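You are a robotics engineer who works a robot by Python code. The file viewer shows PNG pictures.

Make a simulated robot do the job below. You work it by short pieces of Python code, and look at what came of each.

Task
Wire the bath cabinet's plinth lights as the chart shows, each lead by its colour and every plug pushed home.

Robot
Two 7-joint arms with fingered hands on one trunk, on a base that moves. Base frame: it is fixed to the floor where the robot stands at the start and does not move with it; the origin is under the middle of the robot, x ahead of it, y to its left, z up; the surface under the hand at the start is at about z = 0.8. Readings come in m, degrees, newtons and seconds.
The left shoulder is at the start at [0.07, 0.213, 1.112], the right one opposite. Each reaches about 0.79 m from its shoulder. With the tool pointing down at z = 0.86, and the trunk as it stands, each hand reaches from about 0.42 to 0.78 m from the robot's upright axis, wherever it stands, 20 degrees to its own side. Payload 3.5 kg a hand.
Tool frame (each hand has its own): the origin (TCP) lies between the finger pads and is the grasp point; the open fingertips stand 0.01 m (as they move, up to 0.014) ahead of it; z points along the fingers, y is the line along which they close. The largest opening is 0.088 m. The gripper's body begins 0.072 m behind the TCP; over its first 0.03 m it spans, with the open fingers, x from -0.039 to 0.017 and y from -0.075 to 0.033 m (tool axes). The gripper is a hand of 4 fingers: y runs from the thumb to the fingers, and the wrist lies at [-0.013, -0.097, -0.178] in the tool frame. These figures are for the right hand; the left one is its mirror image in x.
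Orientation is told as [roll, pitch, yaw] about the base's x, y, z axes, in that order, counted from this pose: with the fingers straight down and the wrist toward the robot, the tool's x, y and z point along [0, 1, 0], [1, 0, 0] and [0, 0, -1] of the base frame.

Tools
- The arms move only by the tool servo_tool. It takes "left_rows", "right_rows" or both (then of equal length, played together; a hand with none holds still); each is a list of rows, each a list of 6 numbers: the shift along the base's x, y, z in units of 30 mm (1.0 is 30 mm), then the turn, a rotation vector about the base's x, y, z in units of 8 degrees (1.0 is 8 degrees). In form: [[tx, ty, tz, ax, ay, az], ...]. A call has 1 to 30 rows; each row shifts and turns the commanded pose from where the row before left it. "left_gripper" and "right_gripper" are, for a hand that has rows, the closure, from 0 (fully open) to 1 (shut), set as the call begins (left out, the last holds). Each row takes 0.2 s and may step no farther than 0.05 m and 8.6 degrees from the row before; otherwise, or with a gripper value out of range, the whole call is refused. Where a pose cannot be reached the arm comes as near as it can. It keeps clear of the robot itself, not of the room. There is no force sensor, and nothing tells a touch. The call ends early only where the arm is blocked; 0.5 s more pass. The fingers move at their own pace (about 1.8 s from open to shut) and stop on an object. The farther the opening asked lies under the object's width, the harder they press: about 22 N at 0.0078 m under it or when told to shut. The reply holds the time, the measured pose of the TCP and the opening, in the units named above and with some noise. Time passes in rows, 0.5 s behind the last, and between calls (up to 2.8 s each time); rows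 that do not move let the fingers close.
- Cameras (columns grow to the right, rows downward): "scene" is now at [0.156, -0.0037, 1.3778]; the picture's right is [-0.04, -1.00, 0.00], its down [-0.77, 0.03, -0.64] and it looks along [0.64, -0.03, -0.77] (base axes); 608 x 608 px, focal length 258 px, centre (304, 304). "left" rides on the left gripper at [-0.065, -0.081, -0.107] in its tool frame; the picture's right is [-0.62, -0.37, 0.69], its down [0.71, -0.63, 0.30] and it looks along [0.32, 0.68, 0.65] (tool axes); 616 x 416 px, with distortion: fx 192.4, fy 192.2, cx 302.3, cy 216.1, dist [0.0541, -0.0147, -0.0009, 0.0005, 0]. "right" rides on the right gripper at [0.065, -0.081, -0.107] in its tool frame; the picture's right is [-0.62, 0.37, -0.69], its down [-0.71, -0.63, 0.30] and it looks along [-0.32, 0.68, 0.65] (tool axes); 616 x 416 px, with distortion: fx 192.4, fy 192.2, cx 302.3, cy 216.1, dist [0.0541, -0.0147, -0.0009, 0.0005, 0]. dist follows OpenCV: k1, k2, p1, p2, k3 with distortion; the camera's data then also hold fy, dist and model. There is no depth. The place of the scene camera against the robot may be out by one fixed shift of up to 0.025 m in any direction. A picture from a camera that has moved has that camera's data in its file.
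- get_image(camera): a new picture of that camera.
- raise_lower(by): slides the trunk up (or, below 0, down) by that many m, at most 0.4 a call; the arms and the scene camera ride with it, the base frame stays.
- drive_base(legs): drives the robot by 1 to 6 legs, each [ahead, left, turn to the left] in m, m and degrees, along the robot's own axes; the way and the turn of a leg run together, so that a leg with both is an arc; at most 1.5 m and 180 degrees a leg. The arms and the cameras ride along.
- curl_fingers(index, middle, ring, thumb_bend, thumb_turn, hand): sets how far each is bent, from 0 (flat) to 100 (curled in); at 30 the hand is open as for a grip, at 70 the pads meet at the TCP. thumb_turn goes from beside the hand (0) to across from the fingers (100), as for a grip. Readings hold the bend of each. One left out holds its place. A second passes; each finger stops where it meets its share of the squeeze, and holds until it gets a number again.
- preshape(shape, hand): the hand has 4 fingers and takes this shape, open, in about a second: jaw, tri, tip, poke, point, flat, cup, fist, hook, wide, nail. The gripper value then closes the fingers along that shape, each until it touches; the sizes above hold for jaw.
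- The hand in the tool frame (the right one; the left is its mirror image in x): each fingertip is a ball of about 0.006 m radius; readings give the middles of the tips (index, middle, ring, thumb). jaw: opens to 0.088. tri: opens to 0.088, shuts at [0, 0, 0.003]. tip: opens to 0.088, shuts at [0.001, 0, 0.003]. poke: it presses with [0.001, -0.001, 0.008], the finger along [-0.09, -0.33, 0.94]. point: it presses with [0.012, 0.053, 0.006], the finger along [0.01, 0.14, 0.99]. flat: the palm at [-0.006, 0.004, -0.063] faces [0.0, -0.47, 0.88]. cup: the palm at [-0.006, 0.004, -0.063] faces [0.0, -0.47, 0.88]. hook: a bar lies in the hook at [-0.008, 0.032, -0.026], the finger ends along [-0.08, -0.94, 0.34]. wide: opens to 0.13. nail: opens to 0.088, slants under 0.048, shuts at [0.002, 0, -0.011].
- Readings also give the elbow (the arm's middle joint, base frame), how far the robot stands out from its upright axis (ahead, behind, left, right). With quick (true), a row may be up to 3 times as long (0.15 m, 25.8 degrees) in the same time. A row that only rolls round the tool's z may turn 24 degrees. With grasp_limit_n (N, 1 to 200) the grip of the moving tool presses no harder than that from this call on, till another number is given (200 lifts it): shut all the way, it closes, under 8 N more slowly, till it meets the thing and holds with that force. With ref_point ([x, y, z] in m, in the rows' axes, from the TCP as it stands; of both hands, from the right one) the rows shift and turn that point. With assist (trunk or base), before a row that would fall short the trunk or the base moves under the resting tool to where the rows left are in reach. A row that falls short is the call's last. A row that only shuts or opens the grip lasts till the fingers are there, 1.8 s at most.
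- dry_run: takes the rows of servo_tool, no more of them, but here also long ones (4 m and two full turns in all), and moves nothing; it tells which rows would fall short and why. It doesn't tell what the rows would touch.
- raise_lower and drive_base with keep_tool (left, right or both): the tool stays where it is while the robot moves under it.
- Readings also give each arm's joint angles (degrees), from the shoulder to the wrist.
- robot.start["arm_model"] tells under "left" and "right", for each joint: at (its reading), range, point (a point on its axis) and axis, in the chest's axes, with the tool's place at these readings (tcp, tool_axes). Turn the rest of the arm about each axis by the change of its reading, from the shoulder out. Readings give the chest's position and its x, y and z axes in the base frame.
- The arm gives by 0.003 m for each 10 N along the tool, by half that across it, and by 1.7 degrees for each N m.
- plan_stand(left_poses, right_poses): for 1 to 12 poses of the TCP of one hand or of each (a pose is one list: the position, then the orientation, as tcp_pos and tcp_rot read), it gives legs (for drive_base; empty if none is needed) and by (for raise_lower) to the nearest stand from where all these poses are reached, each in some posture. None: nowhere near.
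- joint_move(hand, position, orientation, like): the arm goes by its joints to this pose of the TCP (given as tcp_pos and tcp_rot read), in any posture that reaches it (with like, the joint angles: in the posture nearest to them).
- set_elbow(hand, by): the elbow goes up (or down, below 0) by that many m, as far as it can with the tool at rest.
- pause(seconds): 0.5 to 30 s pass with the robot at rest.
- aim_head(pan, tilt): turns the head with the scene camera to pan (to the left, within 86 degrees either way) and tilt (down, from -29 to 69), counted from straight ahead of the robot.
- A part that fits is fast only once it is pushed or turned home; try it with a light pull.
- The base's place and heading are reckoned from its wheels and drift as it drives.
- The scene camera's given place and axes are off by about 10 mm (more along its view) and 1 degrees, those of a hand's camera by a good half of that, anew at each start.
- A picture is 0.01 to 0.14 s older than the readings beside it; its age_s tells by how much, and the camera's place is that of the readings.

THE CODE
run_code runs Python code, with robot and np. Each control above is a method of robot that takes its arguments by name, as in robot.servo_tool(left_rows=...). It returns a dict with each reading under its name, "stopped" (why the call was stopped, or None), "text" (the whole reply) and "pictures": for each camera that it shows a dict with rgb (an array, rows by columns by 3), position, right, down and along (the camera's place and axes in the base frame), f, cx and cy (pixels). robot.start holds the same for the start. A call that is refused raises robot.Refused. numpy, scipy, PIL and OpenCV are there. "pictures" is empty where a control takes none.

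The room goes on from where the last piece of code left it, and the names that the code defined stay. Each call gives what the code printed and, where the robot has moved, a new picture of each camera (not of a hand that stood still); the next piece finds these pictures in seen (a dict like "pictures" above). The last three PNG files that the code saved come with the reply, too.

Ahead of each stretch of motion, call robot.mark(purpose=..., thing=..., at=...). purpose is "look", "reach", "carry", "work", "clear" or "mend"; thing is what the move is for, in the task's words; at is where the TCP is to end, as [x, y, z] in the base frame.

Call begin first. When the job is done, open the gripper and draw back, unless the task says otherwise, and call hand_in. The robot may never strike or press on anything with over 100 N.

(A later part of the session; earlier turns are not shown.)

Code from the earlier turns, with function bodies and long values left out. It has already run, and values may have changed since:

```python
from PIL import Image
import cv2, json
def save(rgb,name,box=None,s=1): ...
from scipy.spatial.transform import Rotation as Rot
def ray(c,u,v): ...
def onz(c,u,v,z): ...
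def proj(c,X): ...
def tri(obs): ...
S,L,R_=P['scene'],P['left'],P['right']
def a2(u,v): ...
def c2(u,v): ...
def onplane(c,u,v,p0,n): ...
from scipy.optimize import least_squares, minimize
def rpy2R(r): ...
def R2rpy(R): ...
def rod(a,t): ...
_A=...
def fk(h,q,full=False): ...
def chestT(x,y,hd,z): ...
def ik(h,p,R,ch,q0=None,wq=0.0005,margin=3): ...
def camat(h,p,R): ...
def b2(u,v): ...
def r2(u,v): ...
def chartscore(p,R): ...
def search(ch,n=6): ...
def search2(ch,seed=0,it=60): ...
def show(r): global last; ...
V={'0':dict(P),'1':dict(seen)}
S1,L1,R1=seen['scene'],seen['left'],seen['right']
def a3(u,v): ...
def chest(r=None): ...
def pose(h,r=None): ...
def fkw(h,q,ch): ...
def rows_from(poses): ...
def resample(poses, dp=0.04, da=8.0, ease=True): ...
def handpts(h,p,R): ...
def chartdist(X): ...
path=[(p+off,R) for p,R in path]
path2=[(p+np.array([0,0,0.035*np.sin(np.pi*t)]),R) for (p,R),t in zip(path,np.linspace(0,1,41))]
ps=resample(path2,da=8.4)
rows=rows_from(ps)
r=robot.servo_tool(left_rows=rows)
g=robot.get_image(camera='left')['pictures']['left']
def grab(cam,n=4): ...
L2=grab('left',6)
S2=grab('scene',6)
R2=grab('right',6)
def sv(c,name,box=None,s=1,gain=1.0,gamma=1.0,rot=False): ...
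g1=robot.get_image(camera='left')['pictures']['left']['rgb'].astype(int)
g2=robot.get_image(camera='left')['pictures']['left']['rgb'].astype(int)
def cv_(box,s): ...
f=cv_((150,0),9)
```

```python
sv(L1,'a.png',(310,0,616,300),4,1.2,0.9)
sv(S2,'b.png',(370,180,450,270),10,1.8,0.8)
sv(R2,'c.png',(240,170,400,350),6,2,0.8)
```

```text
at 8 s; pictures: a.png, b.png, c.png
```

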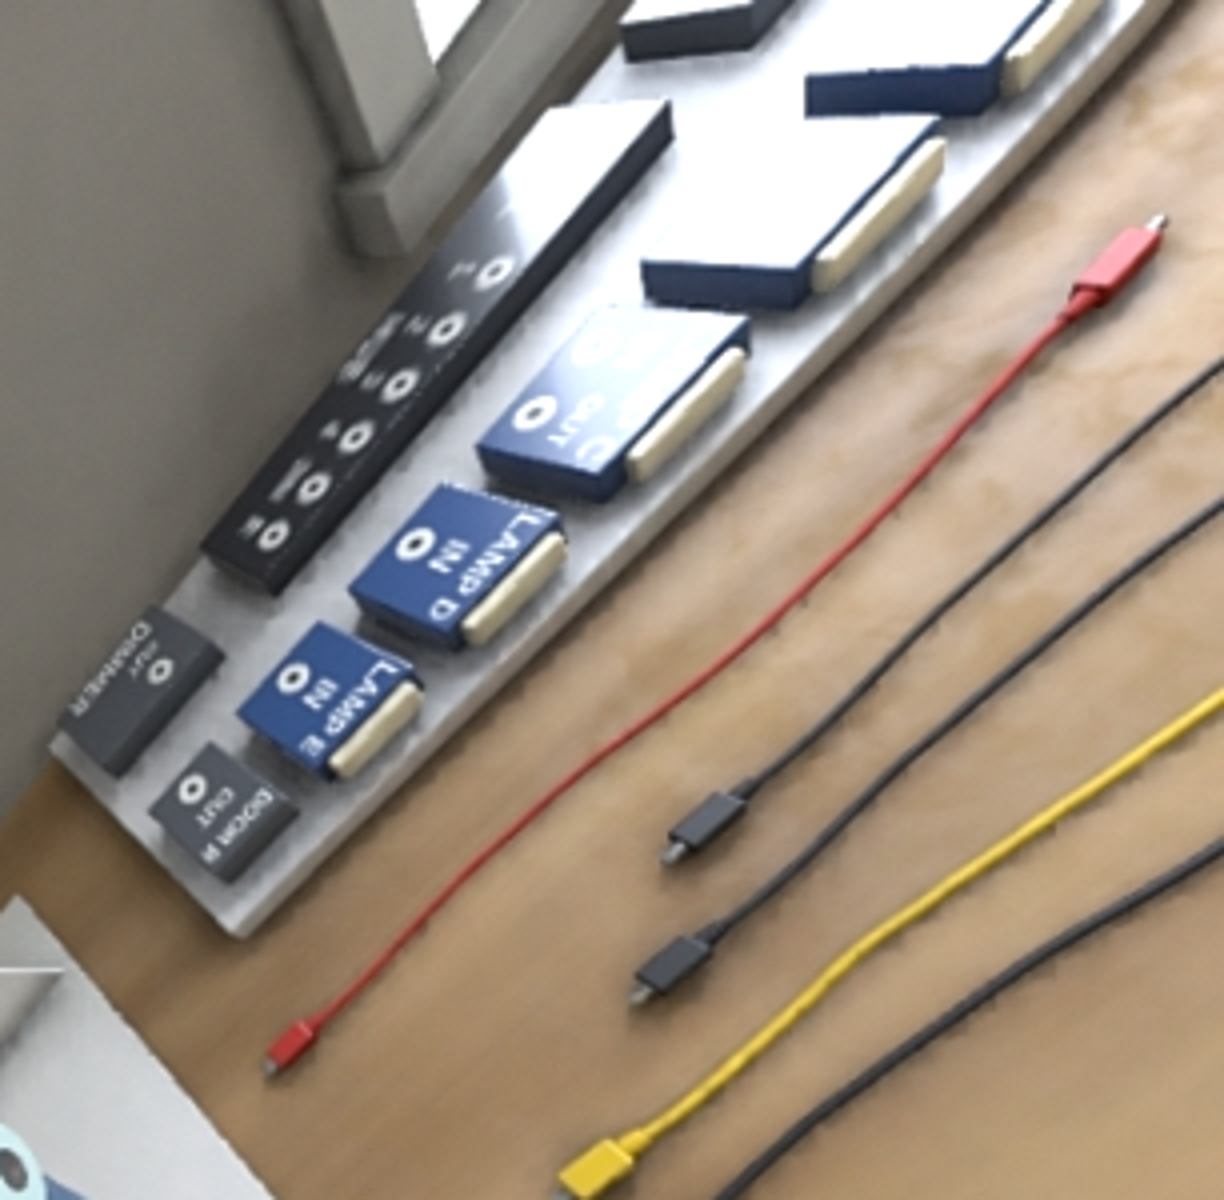

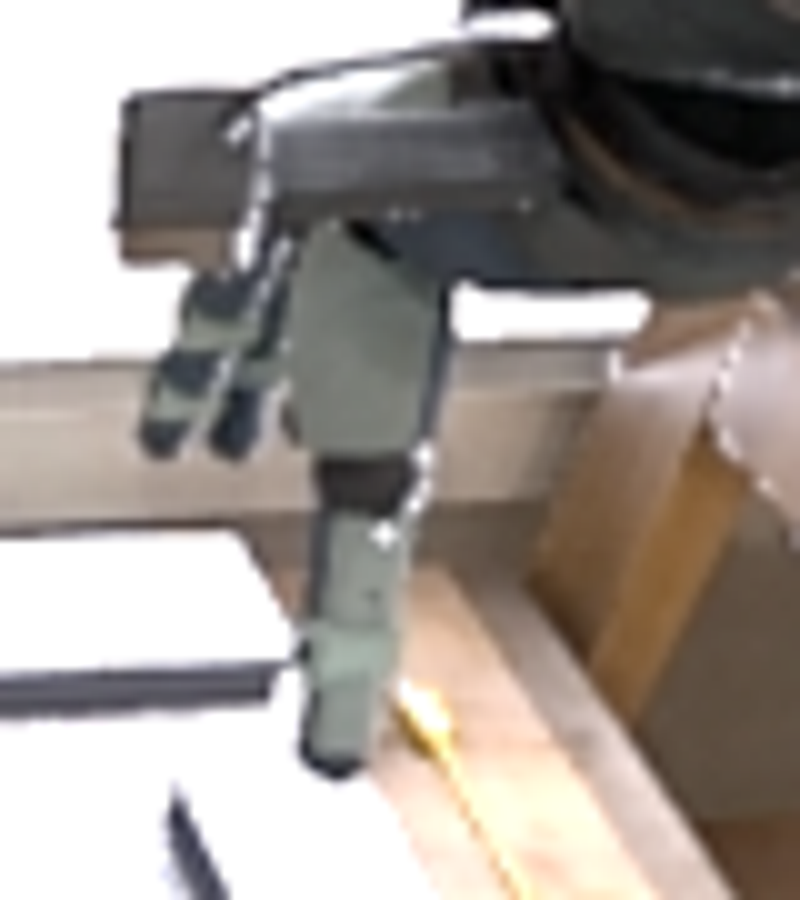

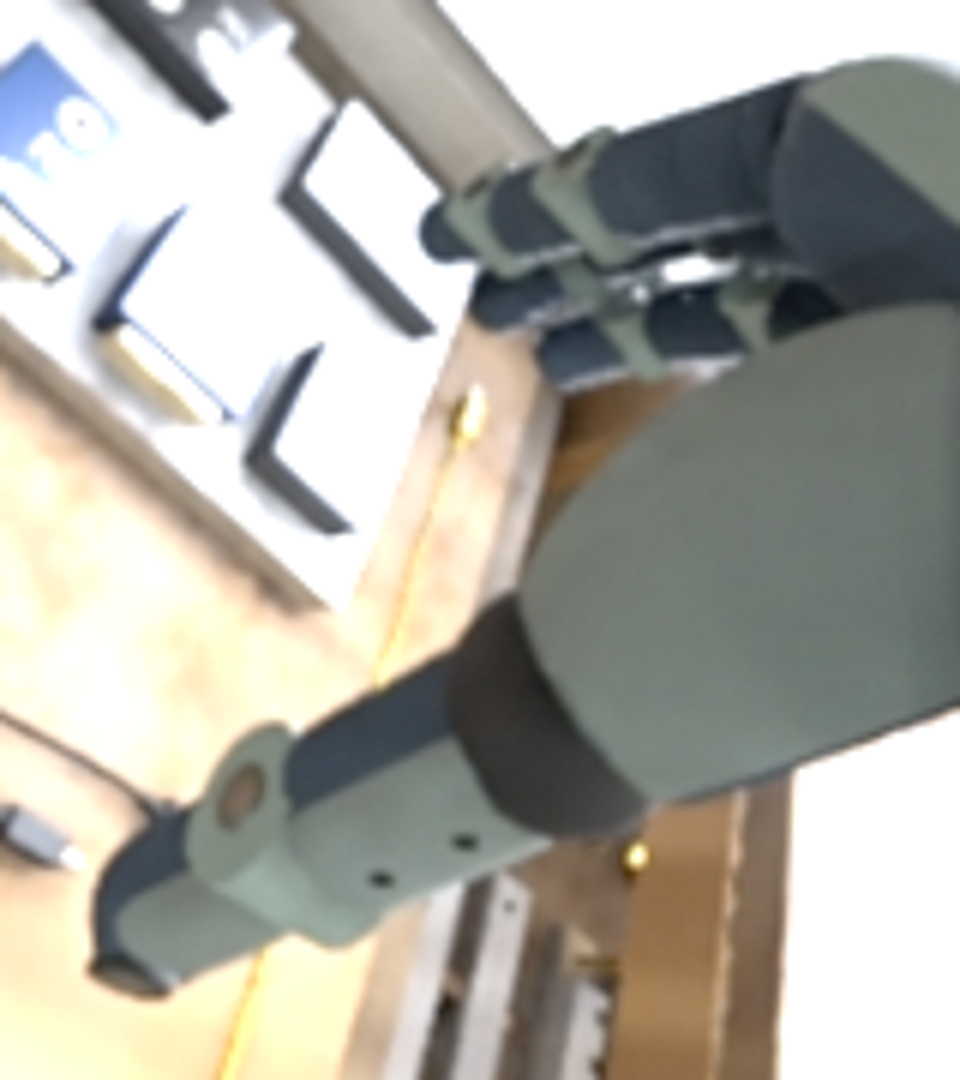

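```python
from scipy.ndimage import gaussian_filter, map_coordinates
def ringfit(c,u,v,z=0.85,ro=0.0078,ri=0.003,sig=None,free=False,mask=None):
    X=onz(c,u,v,z)
    J=np.stack([proj(c,X+[0.001,0,0])-proj(c,X),proj(c,X+[0,0.001,0])-proj(c,X)],1)/0.001
    Ji=np.linalg.inv(J);w=int(np.ceil(np.abs(J).sum(1).max()*ro*1.5))+3
    H,W=c['rgb'].shape[:2]
    u0,v0=int(round(u)),int(round(v))
    if u0-w<0 or v0-w<0 or u0+w>=W or v0+w>=H: return None
    img=np.asarray(c['rgb'],float)[v0-w:v0+w+1,u0-w:u0+w+1].mean(2)
    ss=3;g=(np.arange((2*w+1)*ss)+.5)/ss-.5-w
    GU,GV=np.meshgrid(g+u0,g+v0)
    sc=np.linalg.svd(Ji,compute_uv=False).mean()
    def rad(uu,vv,U,Vv): 
        return np.hypot(Ji[0,0]*(U-uu)+Ji[0,1]*(Vv-vv),Ji[1,0]*(U-uu)+Ji[1,1]*(Vv-vv))
    PU,PV=np.meshgrid(np.arange(-w,w+1)+u0,np.arange(-w,w+1)+v0)
    def model(p):
        r=rad(p[0],p[1],GU,GV);e=sc/ss
        A=np.clip((p[3]-r)/e+.5,0,1);B=np.clip((p[4]-r)/e+.5,0,1)
        return [gaussian_filter(M,abs(p[2])*ss+1e-3)[1::ss,1::ss] for M in (A,B)]
    p=np.array([u,v,sig or 0.8,ro,ri])
    for it in range(2):
        m=rad(p[0],p[1],PU,PV)<ro*1.15+1.2*sc
        if mask is not None: m&=mask[v0-w:v0+w+1,u0-w:u0+w+1]>0
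        def res(x):
            q=p.copy();q[:3]=x[:3]
            if free: q[3:]=x[3:]/1000
            A,B=model(q);M=np.stack([np.ones(m.sum()),A[m],B[m]],1)
            k=np.linalg.lstsq(M,img[m],rcond=None)[0];res.k=k
            return np.r_[M@k-img[m],(x[2]-0.8)*20]
        x0=np.r_[p[:3],p[3:]*1000] if free else p[:3]
        s=least_squares(res,x0,diff_step=None,x_scale=1,method='lm' if m.sum()>8 else 'trf',max_nfev=60)
        p[:3]=s.x[:3]
        if free: p[3:]=s.x[3:]/1000
    rr=res(s.x)
    return dict(uv=p[:2].copy(),sig=p[2],ro=p[3],ri=p[4],k=res.k,rms=np.sqrt(np.mean(rr**2)))
picks={
 'S1':(S2,cv_((190,220),5),dict(DIMMER=(279,145),R=(437,137),DIM=(487,136),h4=(537,133),h3=(587,131),h2=(637,128),h1=(686,126),L=(735,125),IN=(783,122),DOORR=(198,238),E=(335,230),D=(479,223),Co=(599,217),Ci=(654,214),B=(774,208),A=(910,202))),
 'R1':(R2,cv_((0,0),4),dict(DOORR=(350,103),E=(549,302),D=(729,480),Co=(857,607),Ci=(911,660),B=(1014,762),A=(1116,863),DOORL=(1201,946),DIMMER=(628,191),R=(808,386),DIM=(858,443),h4=(906,495),h3=(950,544),h2=(992,590),h1=(1031,632),L=(1068,673),IN=(1104,711),DRIVER=(1203,820))),
 'S0':(S,cv_((210,190),7),dict(DIMMER=(302,124),R=(487,132),DIM=(546,137),h4=(605,139),h3=(664,143),h2=(724,147),h1=(783,150),L=(843,154),IN=(903,156),DOORR=(188,204),E=(343,213),D=(509,220),Co=(650,230),Ci=(716,233),B=(858,241))),
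 'R0':(R_,cv_((100,0),4),dict(DOORR=(398,88),E=(490,227),D=(580,358),Co=(649,461),Ci=(680,506),B=(741,598),DIMMER=(541,176),R=(633,319),DIM=(660,362),h4=(688,403),h3=(713,443),h2=(738,483),h1=(762,520),L=(786,555))),
 'L0':(L,cv_((200,0),3),dict(DOORR=(333,469),E=(386,411),D=(449,341),Co=(510,273),Ci=(542,238),DIMMER=(335,404),R=(398,329),DIM=(420,304),h4=(443,275),h3=(467,246),h2=(494,216),h1=(521,184),L=(549,150))),
 'L1':(L1,cv_((310,0),4),dict(DOORR=(193,789),E=(293,678),D=(415,544),Co=(534,413),DIMMER=(161,670),R=(272,536),DIM=(312,487),h4=(354,437),h3=(399,384),h2=(446,329),h1=(494,271)))}
OBS=[]  # (view,landmark,u,v,sigma)
for vn,(c,f,d) in picks.items():
    out=[]
    for n,p in d.items():
        uv=np.array(f(*p));o=ringfit(c,*uv,free=(vn in('R1','L1')))
        if o is None: continue
        e=o['uv']-uv
        out.append((n,e.round(1).tolist(),round(o['ro']*1000,1),round(o['ri']*1000,1)) if vn in('R1','L1') else (n,e.round(1).tolist()))
        OBS.append((vn,n,*(o['uv'] if np.abs(e).max()<0.8 else uv),0.25))
    print(vn,out)
```

```text
S1 [('DIMMER', [0.1, 0.2]), ('R', [0.2, 0.1]), ('DIM', [0.3, 0.2]), ('h4', [0.3, 0.1]), ('h3', [0.2, 0.2]), ('h2', [0.1, 0.3]), ('h1', [0.1, 0.2]), ('L', [0.2, 0.2]), ('IN', [3.5, 0.4]), ('DOORR', [0.2, -0.1]), ('E', [0.2, 0.2]), ('D', [-0.1, 0.2]), ('Co', [0.2, 0.2]), ('Ci', [0.3, 0.3]), ('B', [1.0, 0.4]), ('A', [0.2, 0.1])]
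R1 [('DOORR', [0.4, 0.5], np.float64(9.3), np.float64(3.5)), ('E', [0.5, 0.4], np.float64(9.5), np.float64(3.5)), ('D', [0.4, 0.4], np.float64(9.7), np.float64(3.5)), ('Co', [0.5, 0.4], np.float64(9.7), np.float64(3.5)), ('Ci', [0.2, 0.3], np.float64(9.8), np.float64(3.4)), ('B', [0.1, 0.1], np.float64(10.4), np.float64(2.4)), ('A', [0.1, 0.2], np.float64(9.8), np.float64(2.6)), ('DOORL', [-0.0, 0.4], np.float64(9.7), np.float64(3.8)), ('DIMMER', [0.5, 0.5], np.float64(9.5), np.float64(3.7)), ('R', [0.3, 1.1], np.float64(9.4), np.float64(3.0)), ('DIM', [0.4, 0.6], np.float64(9.6), np.float64(3.5)), ('h4', [0.1, 0.5], np.float64(9.7), np.float64(3.5)), ('h3', [0.2, 0.3], np.float64(9.6), np.float64(3.6)), ('h2', [0.1, 0.3], np.float64(9.8), np.float64(3.8)), ('h1', [0.1, 0.4], np.float64(9.9), np.float64(3.3)), ('L', [0.0, 0.4], np.float64(10.6), np.float64(0.6)), ('IN', [0.1, 0.7], np.float64(7.4), np.float64(7.5)), ('DRIVER', [-0.3, -0.0], np.float64(11.1), np.float64(1.3))]
S0 [('DIMMER', [0.2, 0.0]), ('R', [-0.0, 0.1]), ('DIM', [-0.1, -0.1]), ('h4', [-0.0, 0.1]), ('h3', [0.0, -0.1]), ('h2', [-0.0, -0.0]), ('h1', [0.1, -0.3]), ('L', [0.2, -0.0]), ('IN', [0.3, -0.2]), ('DOORR', [0.0, -0.1]), ('E', [-0.1, -0.1]), ('D', [-0.4, 0.3]), ('Co', [-0.1, 0.0]), ('Ci', [-0.1, 0.1]), ('B', [0.1, 0.1])]
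R0 [('DOORR', [-0.1, 0.1]), ('E', [0.1, -0.3]), ('D', [-0.2, -0.0]), ('Co', [-0.1, -0.1]), ('Ci', [-0.2, -0.1]), ('B', [-0.2, -0.4]), ('DIMMER', [-0.3, -0.1]), ('R', [-0.1, 0.0]), ('DIM', [-0.0, -0.0]), ('h4', [-0.4, 0.0]), ('h3', [-0.2, 0.0]), ('h2', [-0.2, -0.3]), ('h1', [-0.1, -0.2]), ('L', [-0.3, 0.1])]
L0 [('DOORR', [-0.4, 0.4]), ('E', [-0.4, 0.2]), ('D', [-0.4, 0.1]), ('Co', [-0.2, -0.0]), ('Ci', [-0.4, -0.0]), ('DIMMER', [-0.2, 0.3]), ('R', [-0.1, 0.3]), ('DIM', [0.1, -0.1]), ('h4', [0.1, 0.3]), ('h3', [0.3, 0.2]), ('h2', [-0.1, 0.0]), ('h1', [-0.0, -0.0]), ('L', [0.2, 0.0])]
L1 [('DOORR', [-0.2, -0.1], np.float64(9.6), np.float64(3.7)), ('E', [0.0, -0.1], np.float64(9.5), np.float64(3.6)), ('D', [0.0, -0.1], np.float64(9.5), np.float64(3.6)), ('Co', [0.3, -0.2], np.float64(9.1), np.float64(3.6)), ('DIMMER', [-0.3, 0.1], np.float64(9.4), np.float64(3.6)), ('R', [0.4, -0.2], np.float64(9.6), np.float64(3.1)), ('DIM', [0.4, 0.1], np.float64(9.7), np.float64(3.0)), ('h4', [0.4, -0.0], np.float64(9.3), np.float64(3.4)), ('h3', [0.2, 0.1], np.float64(9.4), np.float64(3.3)), ('h2', [0.2, -0.1], np.float64(9.3), np.float64(3.4)), ('h1', [0.5, -0.1], np.float64(9.0), np.float64(3.2))]
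at 8 s; pictures: none, as the robot has not moved
```

```python
ringfit.__defaults__=(0.85,0.0095,0.0035,None,False,None)
OBS=[]
for vn,(c,f,d) in picks.items():
    for n,p in d.items():
        uv=np.array(f(*p));o=ringfit(c,*uv)
        if o is None: continue
        e=o['uv']-uv;ok=np.abs(e).max()<0.9
        OBS.append((vn,n,*(o['uv'] if ok else uv),0.2 if ok else 0.5))
VIEW={'S0':(S,'scene',0),'L0':(L,'left',0),'R0':(R_,'right',0),'S1':(S2,'scene',1),'L1':(L1,'left',1),'R1':(R2,'right',1),'L2':(L2,'left',1)}
fS1=cv_((190,220),5);fR1=cv_((0,0),4);fL1=cv_((310,0),4);fa=cv_((60,130),3.5);fr=cv_((100,0),4);fc=cv_((200,0),3);f9=cv_((150,0),9);f7=cv_((10,250),7)
man={ # plug centres
 'redL':dict(S1=fS1(62,457),L1=fL1(291,1045),S0=fa(522,416),L0=fc(351,602)),
 'redR':dict(S1=fS1(819,404),R1=fR1(857,949),L1=fL1(1116,265),S0=fa(957,438),R0=fr(615,690),L0=fc(746,217)),
 'cL':dict(S1=fS1(406,502),R1=fR1(160,607),L1=fL1(707,821),S0=fa(704,459),R0=fr(261,345),L0=fc(521,492)),
 'bL':dict(S1=fS1(304,558),L1=fL1(672,965),S0=fa(640,478),R0=fr(111,238),L0=fc(489,557)),
 'bR':dict(S1=fS1(1094,492),R1=fR1(982,1239),S0=fa(1107,501),R0=fr(682,918),L0=fc(1068,37)),
 'yR':dict(S1=fS1(972,562),R1=fR1(788,1237),S0=fa(1018,524),R0=fr(558,849),L0=fc(992,175)),
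 'aR':dict(S1=fS1(910,613),R1=fR1(643,1261),S0=fa(973,545),R0=fr(471,817),L0=fc(960,252)),
 'aL':dict(S1=fS1(44,691),S0=fa(489,520),L0=fc(419,697),L1=(456,326)),
 'gL':dict(S1=fS1(175,899),S0=fa(533,618),L0=fc(557,746),L1=(603.5,380.5)),
 'gR':dict(S1=fS1(1137,824),S0=fa(1070,658),R0=fr(391,1080)),
 'oN':dict(S1=f7(314,1072),S0=fa(120,567),L2=f9(385,657)),
 'kN':dict(S1=f7(190,1027),S0=fa(80,551),L2=f9(292,166)),
 'stNL':dict(S1=f7(490,938),S0=fa(186,539),L2=f9(775,830)),
}
for n,d in man.items():
    for vn,p in d.items(): OBS.append((vn,n,p[0],p[1],0.5))
SOCK=['DOORR','E','D','Co','Ci','B','A','DOORL','DIMMER','R','DIM','h4','h3','h2','h1','L','IN','DRIVER']
def corr(c,m,dr=None):
    c=dict(c);M=np.array([c['right'],c['down'],c['along']]).T
    M=Rot.from_matrix(M).as_matrix()
    p=np.array(c['position'])+M@m[:3];M=M@Rot.from_rotvec(m[3:6]).as_matrix()
    if dr is not None:
        Rz=Rot.from_rotvec([0,0,dr[2]]).as_matrix();p=Rz@p+[dr[0],dr[1],0];M=Rz@M
    c['position']=p;c['right'],c['down'],c['along']=M.T;return c
# fingertip observations
tipsR=np.array(last['right_fingertips']);tipsL=np.array(last['left_fingertips'])
pr,Rr=pose('right');pl,Rl=pose('left')
print('R cam tips',proj(R2,pr+tipsR@Rr.T),'scene',proj(S2,pr+tipsR@Rr.T))
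print('L cam tips',proj(L2,pl+tipsL@Rl.T),'scene',proj(S2,pl+tipsL@Rl.T))
sv(L2,'a.png',(210,170,370,350),6,1.6,0.8)
sv(S2,'b.png',(0,290,60,350),12,1.8,0.8)
sv(S,'c.png',(110,170,190,260),10,1.8,0.8)
```

```text
R cam tips [[311.8566 211.1483]
 [320.3154 220.2291]
 [331.6223 230.2723]
 [262.7548 318.6116]] scene [[401.4299 217.8039]
 [408.2508 217.4623]
 [416.8867 215.792 ]
 [422.2191 251.3505]]
L cam tips [[291.6027 210.2643]
 [282.8004 220.3396]
 [273.3491 228.8793]
 [341.859  317.431 ]] scene [[ 11.1146 322.4338]
 [ 11.1894 326.4019]
 [  7.831  330.4368]
 [-50.5451 273.1564]]
at 8 s; pictures: a.png, b.png, c.png
```

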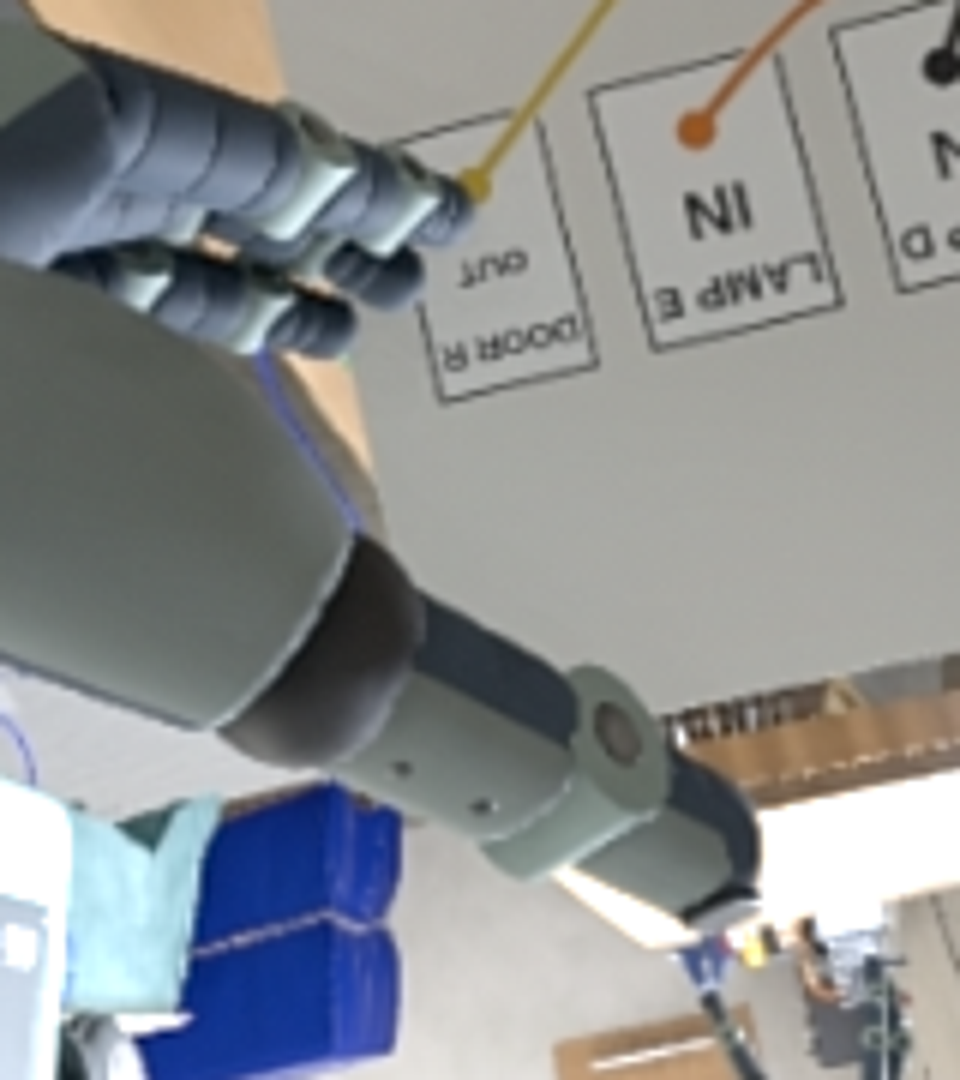

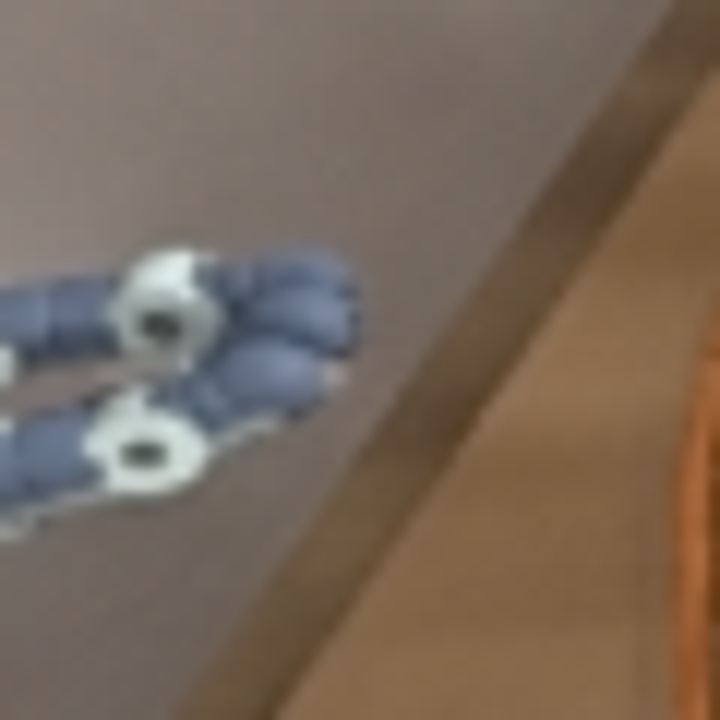

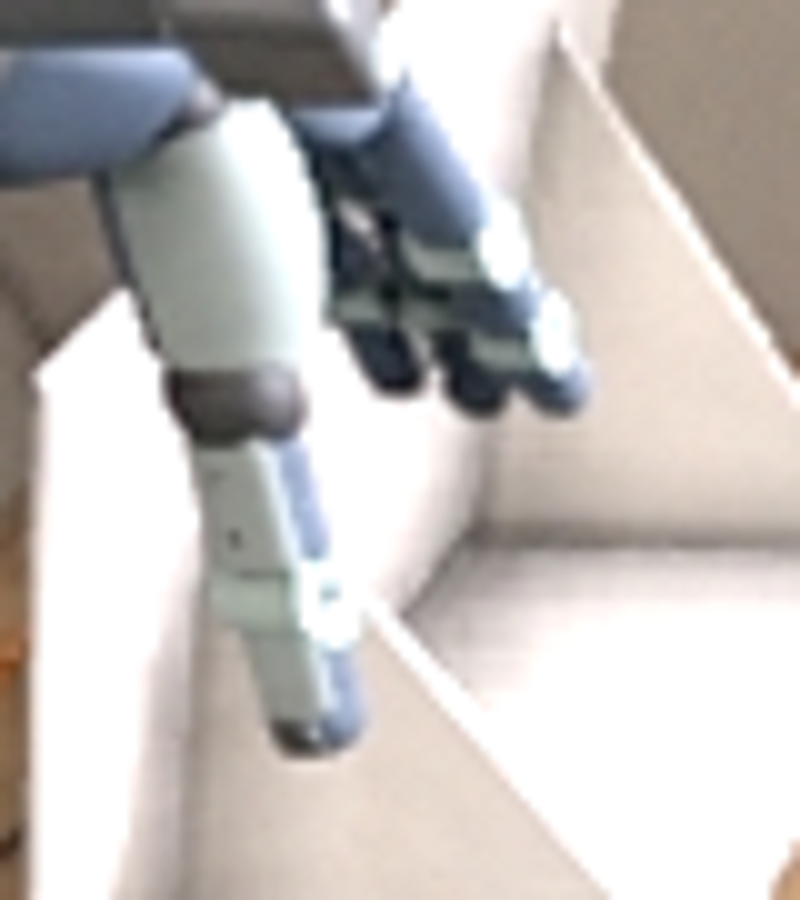

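```python
KNOWN=[] # (view, world point (reported frame of that view), u,v,sig)
def addtips(vn,h,r,f,d,sg):
    p,R=pose(h,r);t=np.array(r[h+'_fingertips'])
    for i,uv in d.items(): KNOWN.append((vn,p+R@t[i],*f(*uv),sg))
r2_=V['2']['r']
addtips('L2','left',r2_,cv_((210,170),6),{0:(440,212),1:(390,275),2:(323,327),3:(705,870)},1.2)
addtips('R1','right',r2_,cv_((240,170),6),{0:(455,228),1:(504,298),2:(570,357),3:(148,935)},1.2)
addtips('S1','left',r2_,cv_((0,290),12),{0:(322,280),1:(320,318),2:(293,378)},1.2)
addtips('S1','right',r2_,cv_((370,180),10),{0:(162,432),1:(236,432),3:(338,745)},1.0)
addtips('S0','left',robot.start,cv_((110,170),10),{0:(557,388),1:(477,385),2:(394,368),3:(318,715)},1.0)
MOUNT={k:np.zeros(6) for k in('scene','left','right')};LM={};DR={};VN={}
def bundle(ref,verbose=True,vsig=(0.0008,0.0012)):
    views=sorted({o[0] for o in OBS}|{o[0] for o in KNOWN});lms=sorted({o[1] for o in OBS})
    stands=sorted({VIEW[v][2] for v in views}-{ref})
    for n in lms:
        if n not in LM:
            o=[x for x in OBS if x[1]==n][-1];c=VIEW[o[0]]
            LM[n]=onz(corr(c[0],MOUNT[c[1]]),o[2],o[3],0.85 if n in SOCK else 0.815)
    x0=np.r_[MOUNT['scene'],MOUNT['left'],MOUNT['right'],np.concatenate([DR.get(s,np.zeros(3)) for s in stands]+[np.zeros(0)]),np.concatenate([VN.get(v,np.zeros(6)) for v in views]),np.concatenate([LM[n] for n in lms])]
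    li={n:i for i,n in enumerate(lms)}
    ob={v:[o for o in OBS if o[0]==v] for v in views};kn={v:[o for o in KNOWN if o[0]==v] for v in views}
    oi={v:(np.array([li[o[1]] for o in ob[v]],int),np.array([o[2:4] for o in ob[v]]).reshape(-1,2),np.array([o[4] for o in ob[v]])) for v in views}
    si=[li[n] for n in SOCK if n in li];pi=[li[n] for n in lms if n in FLAT]
    def unpack(x):
        M=dict(scene=x[:6],left=x[6:12],right=x[12:18]);k=18
        D={s:x[k+3*i:k+3*i+3] for i,s in enumerate(stands)};k+=3*len(stands);D[ref]=np.zeros(3)
        N={v:x[k+6*i:k+6*i+6] for i,v in enumerate(views)};k+=6*len(views)
        return M,D,N,x[k:].reshape(-1,3)
    def res(x,rep=False):
        M,D,N,X=unpack(x);out=[]
        for v in views:
            c,cam,st=VIEW[v];i,uv,sg=oi[v]
            if len(i):
                e=proj(corr(c,M[cam]+N[v],D[st]),X[i]).reshape(-1,2)-uv;out.append((e/sg[:,None]).ravel())
                if rep: print(v,'rms',np.sqrt((e**2).mean()).round(2),'max',ob[v][np.abs(e).max(1).argmax()][1],np.abs(e).max().round(2),'noise',(N[v][:3]*1000).round(1),np.degrees(N[v][3:]).round(2))
            if kn[v]:
                e=proj(corr(c,M[cam]+N[v]),np.array([o[1] for o in kn[v]])).reshape(-1,2)-np.array([o[2:4] for o in kn[v]]);out.append((e/np.array([o[4] for o in kn[v]])[:,None]).ravel())
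                if rep: print('   known',e.round(1).tolist())
            out.append(N[v]/np.repeat(vsig,3))
        out.append(M['scene']/np.repeat([0.016,0.014],3))
        for h in('left','right'): out.append(M[h]/np.repeat([0.005,0.008],3))
        for s in stands: out.append(D[s]/[0.015,0.015,0.012])
        out.append((X[si,2]-X[si,2].mean())/0.001)
        if pi: out.append((X[pi,2]-X[pi,2].mean())/0.001)
        return np.concatenate(out)
    s=least_squares(res,x0,loss='soft_l1',x_scale=0.001,max_nfev=30)
    M,D,N,X=unpack(s.x);MOUNT.update(M);DR.update(D);VN.update(N);LM.update({n:X[i] for n,i in li.items()})
    if verbose:
        res(s.x,True)
        for k in M: print(k,(M[k][:3]*1000).round(1),np.degrees(M[k][3:]).round(2))
        for k in D: print('drift',k,D[k][:2].round(4),np.degrees(D[k][2]).round(2))
FLAT=set(man)-{'stNL','oN'}
bundle(1)
for n in LM: print(n,LM[n])
```

```text
L0 rms 0.2 max yR 0.93 noise [-0.  -0.1  0.2] [-0.    0.01  0.01]
L1 rms 0.11 max cL 0.48 noise [ 0.1  0.6 -0.4] [-0.01  0.01 -0.01]
L2 rms 0.08 max kN 0.13 noise [ 0.1 -0.3  0.1] [ 0.01 -0.01 -0.01]
   known [[0.2, 1.2], [-0.2, 0.8], [1.5, 0.5], [-0.1, -4.1]]
R0 rms 0.15 max redR 0.52 noise [ 0.4 -0.1 -0.7] [ 0.06  0.   -0.01]
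R1 rms 0.18 max R 0.99 noise [-0.5  0.2  1. ] [-0.04  0.    0.01]
   known [[-1.2, 2.5], [-0.8, 0.3], [-0.1, 0.8], [0.6, -2.5]]
S0 rms 0.17 max kN 0.68 noise [-0.8  0.  -0.2] [-0.01 -0.03  0.01]
   known [[-0.9, -0.4], [-0.5, -0.1], [-0.0, 0.3], [-0.5, -0.4]]
S1 rms 0.15 max gR 0.43 noise [ 0.9 -0.   0.2] [ 0.02  0.02 -0.01]
   known [[-0.8, 0.8], [-0.3, 1.2], [-0.9, -0.3], [1.3, 0.4], [0.3, 0.2], [0.1, 0.2]]
scene [ 16.    9.2 -37.8] [ 0.45 -0.09 -0.89]
left [ 6.8  3.7 -1.1] [-0.09  0.45 -0.84]
right [-3.   1.8  5.1] [0.44 0.53 0.1 ]
drift 0 [-0.0006 -0.0003] -0.1
drift 1 [0. 0.] 0.0
A [ 0.9607 -0.2426  0.8579]
B [ 0.9708 -0.1537  0.8577]
Ci [ 0.98   -0.077   0.8576]
Co [ 0.984  -0.0413  0.8576]
D [0.993  0.0354 0.8576]
DIM [1.0803 0.0156 0.8576]
DIMMER [1.0957 0.1547 0.8581]
DOORL [ 0.9512 -0.3265  0.8578]
DOORR [1.0125 0.2094 0.858 ]
DRIVER [ 1.0449 -0.2919  0.8578]
E [1.0031 0.1249 0.8577]
IN [ 1.0583 -0.1876  0.8576]
L [ 1.0599 -0.1536  0.8578]
R [1.084  0.0494 0.858 ]
aL [0.7294 0.2973 0.819 ]
aR [ 0.6889 -0.1457  0.819 ]
bL [0.786  0.1642 0.8188]
bR [ 0.7446 -0.2787  0.8187]
cL [0.8121 0.1052 0.8192]
gL [0.611  0.2331 0.8193]
gR [ 0.56   -0.2096  0.8191]
h1 [ 1.0641 -0.1196  0.858 ]
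h2 [ 1.0685 -0.0859  0.8576]
h3 [ 1.0725 -0.052   0.8577]
h4 [ 1.0763 -0.0183  0.8578]
kN [0.6981 0.6447 0.8199]
oN [0.6751 0.6004 0.8208]
redL [0.8816 0.2963 0.8193]
redR [ 0.8386 -0.146   0.8193]
stNL [0.7139 0.5637 0.8173]
yR [ 0.7131 -0.191   0.8195]
at 8 s; pictures: none, as the robot has not moved
```

```python
from scipy.special import erf
from PIL import ImageDraw
PLUG=dict(Lb=0.024,W=0.012,T=0.010,rp=0.003,Lp=0.010,r1=0.0037,r2=0.0027,Lr=0.008,rc=0.002)
def cc(c,cam): return corr(c,MOUNT[cam])
def polysd(poly,U,Vv):
    a=poly;b=np.roll(poly,-1,0);e=b-a
    area=np.sum(a[:,0]*b[:,1]-a[:,1]*b[:,0]);n=np.stack([-e[:,1],e[:,0]],1)*np.sign(area);ln=np.linalg.norm(n,axis=1);ok=ln>1e-6
    n=n[ok]/ln[ok,None];a=a[ok]
    return ((U[...,None]-a[:,0])*n[:,0]+(Vv[...,None]-a[:,1])*n[:,1])
def hull(pts):
    i=cv2.convexHull(pts.astype(np.float32),returnPoints=False).ravel();return pts[i]
_th=np.linspace(0,2*np.pi,16,endpoint=False)
def plugparts(c,X,M,G=None):
    # M columns: axis (towards pin), width dir, thickness dir ; X body centre
    G=G or PLUG;a,w,t=M.T;hs=np.array([G['Lb'],G['W'],G['T']])/2
    circ=np.outer(np.cos(_th),w)+np.outer(np.sin(_th),t)
    cor=np.array([[i,j,k] for i in(-1,1) for j in(-1,1) for k in(-1,1)])*hs
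    box=hull(proj(c,X+cor@M.T));faces=[]
    for ax in range(3):
        for sgn in(-1,1):
            n=M[:,ax]*sgn;fc_=X+n*hs[ax]
            if np.dot(c['position']-fc_,n)>0:
                o=[i for i in range(3) if i!=ax]
                q=np.array([fc_+M[:,o[0]]*hs[o[0]]*i+M[:,o[1]]*hs[o[1]]*j for i,j in((-1,-1),(-1,1),(1,1),(1,-1))])
                faces.append(proj(c,q))
    f0=X+a*hs[0];b0=X-a*hs[0]
    pin=hull(proj(c,np.vstack([f0+circ*G['rp'],f0+a*(G['Lp']-0.001)+circ*G['rp'],f0+a*G['Lp']+circ*(G['rp']-0.001)])))
    rel=hull(proj(c,np.vstack([b0+circ*G['r1'],b0-a*G['Lr']+circ*G['r2']])))
    cab=hull(proj(c,np.vstack([b0-a*G['Lr']+circ*G['rc'],b0-a*(G['Lr']+0.012)+circ*G['rc']])))
    return dict(box=box,faces=faces,pin=pin,rel=rel,cab=cab,pinfront=np.dot(c['position']-f0,a)>0,relfront=np.dot(c['position']-b0,-a)>0)
def Phi(x): return .5+.5*erf(x/np.sqrt(2))
def plugbasis(pp,U,Vv,sig):
    cov=lambda p:Phi(polysd(p,U,Vv).min(-1)/sig)*Phi(polysd(p,U,Vv).max(-1)/sig*3+3) 
    cb=Phi(polysd(pp['box'],U,Vv)/sig).prod(-1)
    fs=[Phi(polysd(f,U,Vv)/sig).prod(-1)+1e-6 for f in pp['faces']];tot=sum(fs);fs=[f/tot*cb for f in fs]
    cp,cr,ca=cov(pp['pin']),cov(pp['rel']),cov(pp['cab']);ca=ca*(1-cr)
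    if pp['pinfront']: fs=[f*(1-cp) for f in fs]
    else: cp=cp*(1-cb)
    if pp['relfront']: fs=[f*(1-cr-ca) for f in fs]
    else: cr=cr*(1-cb);ca=ca*(1-cb)
    return fs+[cp,cr+ca]
def plugM(az,el,roll):
    return Rot.from_euler('ZYX',[az,-el,roll],degrees=True).as_matrix()
class PView:
    def __init__(s,c,X,M,mask=None,pad=3.0,sig=0.7,G=None):
        s.c=c;s.sig=sig;pp=plugparts(c,X,M,G);allp=np.vstack([pp['box'],pp['pin'],pp['rel']])
        H,W=c['rgb'].shape[:2];lo=np.maximum(np.floor(allp.min(0)-pad-1),0).astype(int);hi=np.minimum(np.ceil(allp.max(0)+pad+1),[W-1,H-1]).astype(int)
        U,Vv=np.meshgrid(np.arange(lo[0],hi[0]+1),np.arange(lo[1],hi[1]+1))
        m=np.max([polysd(pp[k],U,Vv).min(-1) for k in('box','pin','rel')],0)>-pad
        if mask is not None: m&=mask[Vv,U]>0
        s.U,s.V=U[m].astype(float),Vv[m].astype(float);s.I=np.asarray(c['rgb'],float)[Vv[m],U[m]]
        s.un=(s.U-s.U.mean())/10;s.vn=(s.V-s.V.mean())/10
    def res(s,X,M,G=None):
        B=plugbasis(plugparts(s.c,X,M,G),s.U,s.V,s.sig);bg=np.clip(1-sum(B),0,1)
        A=np.stack(B+[bg,bg*s.un,bg*s.vn],1)
        k=np.linalg.solve(A.T@A+np.eye(A.shape[1])*1e-3,A.T@s.I)
        return ((A@k-s.I)*(1-0.6*B[-2])[:,None]).ravel()/8
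def overlay(c,items,name,box,s=8,gain=1.3,gamma=0.85,pts=None,ret=False):
    a=np.clip(np.asarray(c['rgb'],float)/255*gain,0,1)**gamma*255
    box=[int(round(b)) for b in box]
    im=Image.fromarray(a.astype(np.uint8)).crop(box);im=im.resize((im.width*s,im.height*s),Image.BICUBIC);d=ImageDraw.Draw(im)
    T=lambda p:[((u-box[0]+.5)*s-.5,(v-box[1]+.5)*s-.5) for u,v in np.atleast_2d(p)]
    for it in items:
        if isinstance(it,dict):
            for p in it['faces']+[it['pin'],it['rel']]: d.line(T(np.vstack([p,p[:1]])),fill=(0,255,255),width=1)
        else: d.line(T(it),fill=(255,0,255),width=1)
    for p in (pts if pts is not None else []):
        (x,y),=T(p);d.line([x-5,y,x+5,y],fill=(255,0,0));d.line([x,y-5,x,y+5],fill=(255,0,0))
    if ret: return im
    im.save(name)
def around(c,X,w,h=None):
    u,v=proj(c,X);h=h or w;return (u-w,v-h,u+w,v+h)
def sheet(ims,name,cols=None):
    cols=cols or len(ims);w=max(i.width for i in ims);h=max(i.height for i in ims);rows=(len(ims)+cols-1)//cols
    o=Image.new('RGB',(w*cols,h*rows))
    for k,i in enumerate(ims): o.paste(i,((k%cols)*w,(k//cols)*h))
    o.save(name)
def vc(vn): 
    c,cam,st=VIEW[vn];return corr(c,MOUNT[cam]+VN.get(vn,0),DR.get(st))
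def fitplug(cams,X,ang,G=None,prior=(0.002,0.002,0.001,30,5,30),masks=None,dims=False):
    x0=np.r_[np.array(X)*1000,ang];x=x0.copy();G=dict(G or PLUG);keys=['Lb','W','T','Lp','rp']
    if dims: x=np.r_[x,[G[k]*1000 for k in keys]]
    ps=np.r_[np.array(prior[:3])*1000,prior[3:]];xd0=x[6:].copy()
    def un(x):
        g=dict(G)
        if dims: g.update({k:v/1000 for k,v in zip(keys,x[6:])})
        return x[:3]/1000,plugM(*x[3:6]),g
    for sig,pad in((1.2,4),(0.7,3)):
        Xc,Mc,g=un(x);pv=[PView(c,Xc,Mc,None if masks is None else masks[i],pad,sig,g) for i,c in enumerate(cams)]
        f=lambda x:np.r_[np.concatenate([v.res(*un(x)) for v in pv]),(x[:6]-x0)/ps*3,(x[6:]-xd0)/2]
        def J(x):
            f0=f(x);return np.stack([(f(x+np.eye(len(x))[i]*h)-f0)/h for i,h in enumerate([.02]*3+[.2]*3+[.02]*(len(x)-6))],1)
        s=least_squares(f,x,J,loss='soft_l1',f_scale=2,max_nfev=25);x=s.x
    return x,un(x),np.sqrt(np.mean(s.fun**2))
ims=[]
for n,ang,vs in(('oN',(190,0,-25),['L2','S1']),('kN',(175,0,0),['L2','S1']),('cL',(84,0,0),['L1','R1','S1']),('yR',(-96,0,0),['R1','S1'])):
    cams=[vc(v) for v in vs];x,(X,M,g),e=fitplug(cams,LM[n],ang,dims=True);print(n,x.round(1),e)
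    for c in cams[:2]: ims.append(overlay(c,[plugparts(c,X,M,g)],'',around(c,X,22),8,ret=True))
sheet(ims,'a.png',4)
```

```text
oN [674.8 600.2 821.1 188.5   0.3 -30.5  24.6  14.    3.5  21.4  13.3] 0.9202561361641405
kN [698.7 645.2 818.9 177.9   3.2 -13.1  24.3  10.8  12.6   9.5   2.4] 0.6363499083805094
cL [810.5 105.1 817.3  86.6   0.6  27.3  25.4  12.7  12.   15.5  11.8] 0.9739942517243023
yR [ 714.1 -190.7  815.3  -96.1   -8.3    3.5   26.5   11.4   11.6   22.7   34.4] 1.1917976931222856
at 8 s; pictures: a.png
```

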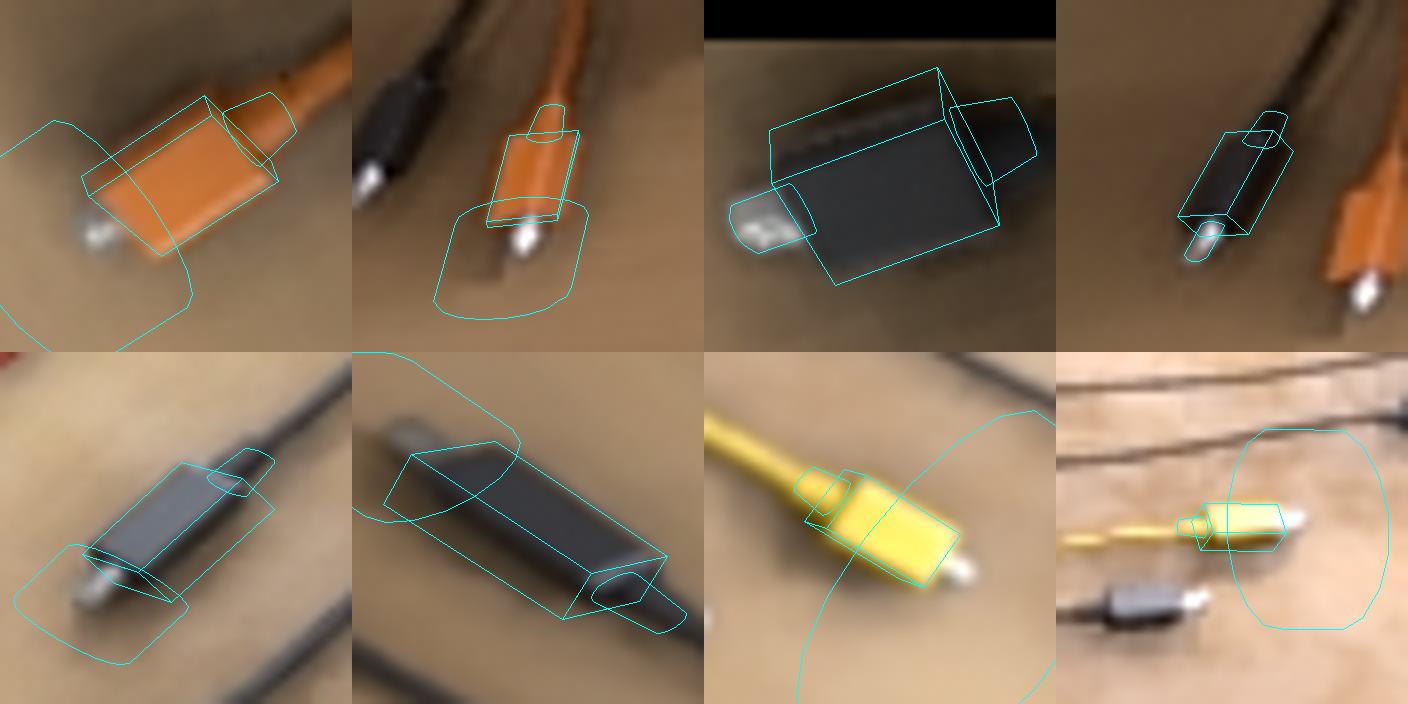

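```python
def _res(s,X,M,G=None):
    B=plugbasis(plugparts(s.c,X,M,G),s.U,s.V,s.sig);bg=np.clip(1-sum(B),0,1)
    A=np.stack(B+[bg,bg*s.un,bg*s.vn],1)
    k=np.linalg.solve(A.T@A+np.eye(A.shape[1])*1e-3,A.T@s.I)
    return (A@k-s.I).ravel()/8
PView.res=_res
PLUG.update(W=0.011,T=0.011)
ZT=0.8135
cb0=np.array([0.714,0.564,0.815]);cb1=np.array([1.125,0.53,0.815])
print(tri([(vc('S0'),*a2(190,272)),(vc('S1'),*a3(333,525))]))
print(tri([(vc('S0'),*a2(405,48)),(vc('S1'),141.5,186),(vc('L0'),*c2(66,457))]))
def iks(h,p,R,ch,n=24,seed=0):
    rg=_A[h][5];rs=np.random.default_rng(seed);out=[]
    for i in range(n):
        q,e,ea=ik(h,p,R,ch,rs.uniform(rg[:,0]*.8+rg[:,1]*.2,rg[:,0]*.2+rg[:,1]*.8),wq=0.0002)
        if e<0.001 and ea<0.5 and all(np.abs(q-o).max()>15 for o in out): out.append(q)
    return out
ch=chest()
for name,p,r_ in(('o',[0.673,0.600,0.825],[0,0,-81.5]),('k',[0.696,0.645,0.825],[0,0,-92]),('ohov',[0.673,0.600,0.87],[0,0,-81.5])):
    print(name)
    for q in iks('left',p,rpy2R(r_),ch): print('  ',q.round(0),'elbow',fkw('left',q,ch)[2][3].round(2),'wrist',fkw('left',q,ch)[2][5].round(2))
```

```text
(array([0.6992, 0.4097, 1.082 ]), [array([-0.3, -0. ]), array([ 0.5, -0.1])])
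(array([1.1209, 0.3902, 1.078 ]), [array([0. , 0.6]), array([ 0.1, -0.3]), array([-0.3, -0.2])])
o
   [132.  56. -41.  74. -54. -55. -96.] elbow [0.53 0.57 1.2 ] wrist [0.67 0.7  1.  ]
   [116.  52. -46.  64. -81. -43. -79.] elbow [0.56 0.56 1.17] wrist [0.67 0.7  1.  ]
   [ 158.   71.  -20.   79.   30.  -59. -149.] elbow [0.46 0.61 1.18] wrist [0.67 0.7  1.  ]
   [ 149.   80.    5.   72.   61.  -53. -169.] elbow [0.46 0.62 1.14] wrist [0.67 0.7  1.  ]
   [ 146.   60.  -36.   80.  -23.  -60. -116.] elbow [0.5  0.59 1.21] wrist [0.67 0.7  1.  ]
   [ -35.  120.  144.   80.  -25.  -60. -115.] elbow [0.5  0.59 1.21] wrist [0.67 0.7  1.  ]
k
   [ 114.   67.  -10.   47.  -48.  -80. -100.] elbow [0.52 0.59 1.13] wrist [0.71 0.74 1.  ]
   [105.  61.  19.  39.  61. -84. 169.] elbow [0.55 0.57 1.13] wrist [0.71 0.74 1.  ]
   [ 95.  70.  13.  35. -65. -87. -82.] elbow [0.51 0.6  1.09] wrist [0.71 0.74 1.  ]
   [ 126.   65.   -5.   57.   16.  -78. -151.] elbow [0.52 0.59 1.16] wrist [0.71 0.74 1.  ]
   [ 122.   66.  -14.   54.  -32.  -79. -114.] elbow [0.51 0.59 1.15] wrist [0.71 0.74 1.  ]
   [ 121.   65.    4.   53.   33.  -79. -166.] elbow [0.52 0.59 1.15] wrist [0.71 0.74 1.  ]
   [ 77.  70.  39.  26. -72. -98. -73.] elbow [0.51 0.59 1.06] wrist [0.71 0.74 1.  ]
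ohov
   [137.  52. -48.  74. -64. -56. -88.] elbow [0.52 0.56 1.22] wrist [0.67 0.7  1.05]
   [127.  50. -52.  68. -81. -48. -77.] elbow [0.55 0.55 1.2 ] wrist [0.67 0.7  1.05]
   [ -25.  124.  138.   83.  -24.  -63. -113.] elbow [0.48 0.58 1.24] wrist [0.67 0.7  1.05]
   [ 167.   72.  -15.   77.   53.  -59. -161.] elbow [0.45 0.62 1.19] wrist [0.67 0.7  1.05]
   [ 155.   56.  -42.   83.  -24.  -63. -113.] elbow [0.48 0.58 1.24] wrist [0.67 0.7  1.05]
at 8 s; pictures: none, as the robot has not moved
```

```python
ct0=np.array([0.699,0.41,1.082]);cb1=np.array([1.13,0.54,0.815])
def slerp(Ra,Rb,u): return Rot.from_rotvec(Rot.from_matrix(Rb@Ra.T).as_rotvec()*u).as_matrix()@Ra
def jpath(h,qa,qb,ch,pa,Ra,pb,Rb,n=41,line=0.0,arc=(0,0,0)):
    ts=np.linspace(0,1,n);ps=[fkw(h,qa+(qb-qa)*t,ch)[:2] for t in ts]
    d0=pa-ps[0][0];d1=pb-ps[-1][0];E0=Ra@ps[0][1].T;E1=Rb@ps[-1][1].T
    out=[]
    for (p,R),t in zip(ps,ts):
        p=p+d0*(1-t)+d1*t;p=p*(1-line)+line*(pa+(pb-pa)*t)+np.array(arc)*np.sin(np.pi*t)
        out.append((p,slerp(E0,E1,t)@R))
    return out
def track(h,ps,q,ch):
    qs=[];es=[]
    for p,R in ps:
        q,e,ea=ik(h,p,R,ch,q,wq=0.002);qs.append(q);es.append((e,ea))
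    return np.array(qs),np.array(es)
pa,Ra=pose('left');qa=np.array(last['left_joint angles'])
pb=np.array([0.672,0.600,0.868]);Rb=rpy2R([0,0,-81.5]);qb=ik('left',pb,Rb,ch,[155,60,-30,80,0,-62,-125])[0];print(qb)
path=jpath('left',qa,qb,ch,pa,Ra,pb,Rb,line=0.7,arc=(-0.02,0.0,0.02))
ps=resample(path,da=8.4);qs,es=track('left',ps,qa,ch)
for (p,R),q,e in zip(ps,qs,es):
    hp=handpts('left',p,R);print(p.round(3),q.round(0),e.round(3),chartdist(hp).min().round(3),hp[:,1].max().round(3),hp[:,2].min().round(3))
print(robot.dry_run(left_rows=rows_from(ps))['text'])
```

```text
[ 161.4664   59.5406  -36.9042   83.9177   -1.3355  -63.7797 -127.1771]
[0.762 0.55  1.074] [161.  66.   7.  60.  76. -82.  37.] [0. 0.] 0.071 0.713 1.019
[0.759 0.55  1.071] [161.  65.   5.  60.  74. -82.  33.] [0. 0.] 0.072 0.713 1.015
[0.753 0.551 1.066] [162.  65.   2.  61.  71. -82.  27.] [0.    0.001] 0.073 0.715 1.009
[0.747 0.553 1.06 ] [163.  64.  -1.  63.  67. -81.  20.] [0. 0.] 0.074 0.717 1.004
[0.741 0.554 1.054] [164.  64.  -4.  64.  64. -81.  14.] [0. 0.] 0.076 0.718 0.996
[0.735 0.555 1.048] [165.  63.  -7.  65.  61. -81.   8.] [0. 0.] 0.077 0.719 0.988
[0.729 0.557 1.042] [165.  62.  -9.  66.  57. -81.   2.] [0. 0.] 0.079 0.72 0.98
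[0.724 0.558 1.036] [165.  62. -11.  66.  54. -80.  -4.] [0. 0.] 0.08 0.721 0.973
[0.718 0.56  1.029] [166.  61. -13.  67.  50. -80. -10.] [0. 0.] 0.08 0.721 0.966
[0.712 0.562 1.022] [166.  61. -15.  68.  47. -79. -16.] [0. 0.] 0.078 0.721 0.959
[0.707 0.564 1.015] [166.  61. -17.  69.  43. -79. -22.] [0. 0.] 0.076 0.72 0.953
[0.702 0.566 1.007] [166.  60. -19.  70.  40. -78. -28.] [0. 0.] 0.073 0.719 0.947
[0.697 0.569 0.999] [166.  60. -20.  71.  36. -77. -34.] [0. 0.] 0.069 0.718 0.942
[0.693 0.571 0.99 ] [166.  59. -22.  73.  32. -77. -40.] [0. 0.] 0.065 0.716 0.936
[0.689 0.574 0.982] [166.  59. -23.  74.  29. -76. -46.] [0. 0.] 0.061 0.715 0.931
[0.686 0.576 0.973] [166.  59. -25.  75.  25. -75. -52.] [0. 0.] 0.056 0.713 0.926
[0.683 0.579 0.964] [166.  58. -26.  76.  22. -74. -58.] [0. 0.] 0.052 0.711 0.92
[0.68  0.581 0.954] [166.  58. -28.  77.  18. -73. -64.] [0. 0.] 0.046 0.709 0.915
[0.678 0.584 0.944] [165.  58. -29.  78.  15. -72. -70.] [0. 0.] 0.041 0.706 0.909
[0.676 0.586 0.934] [165.  58. -31.  79.  11. -71. -77.] [0. 0.] 0.036 0.704 0.903
[0.675 0.589 0.924] [164.  57. -32.  80.   7. -70. -83.] [0. 0.] 0.031 0.703 0.898
[0.674 0.591 0.914] [163.  57. -34.  81.   4. -69. -89.] [0. 0.] 0.027 0.701 0.892
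[0.673 0.594 0.904] [162.  57. -35.  82.   0. -68. -96.] [0. 0.] 0.025 0.7 0.885
[0.672 0.596 0.894] [ 161.   57.  -36.   82.   -4.  -66. -103.] [0. 0.] 0.026 0.699 0.879
[0.672 0.597 0.883] [ 160.   57.  -38.   83.   -7.  -65. -110.] [0. 0.] 0.02 0.698 0.872
[0.672 0.599 0.873] [ 159.   58.  -39.   83.  -11.  -64. -117.] [0. 0.] 0.014 0.698 0.865
[0.672 0.6   0.868] [ 158.   58.  -40.   84.  -13.  -64. -120.] [0. 0.] 0.011 0.698 0.86
every row is in reach
left fingertips at the last pose, as now bent (base frame): [[0.673, 0.552, 0.868], [0.687, 0.553, 0.867], [0.701, 0.555, 0.87], [0.663, 0.651, 0.869]]
at 8 s; pictures: scene
```

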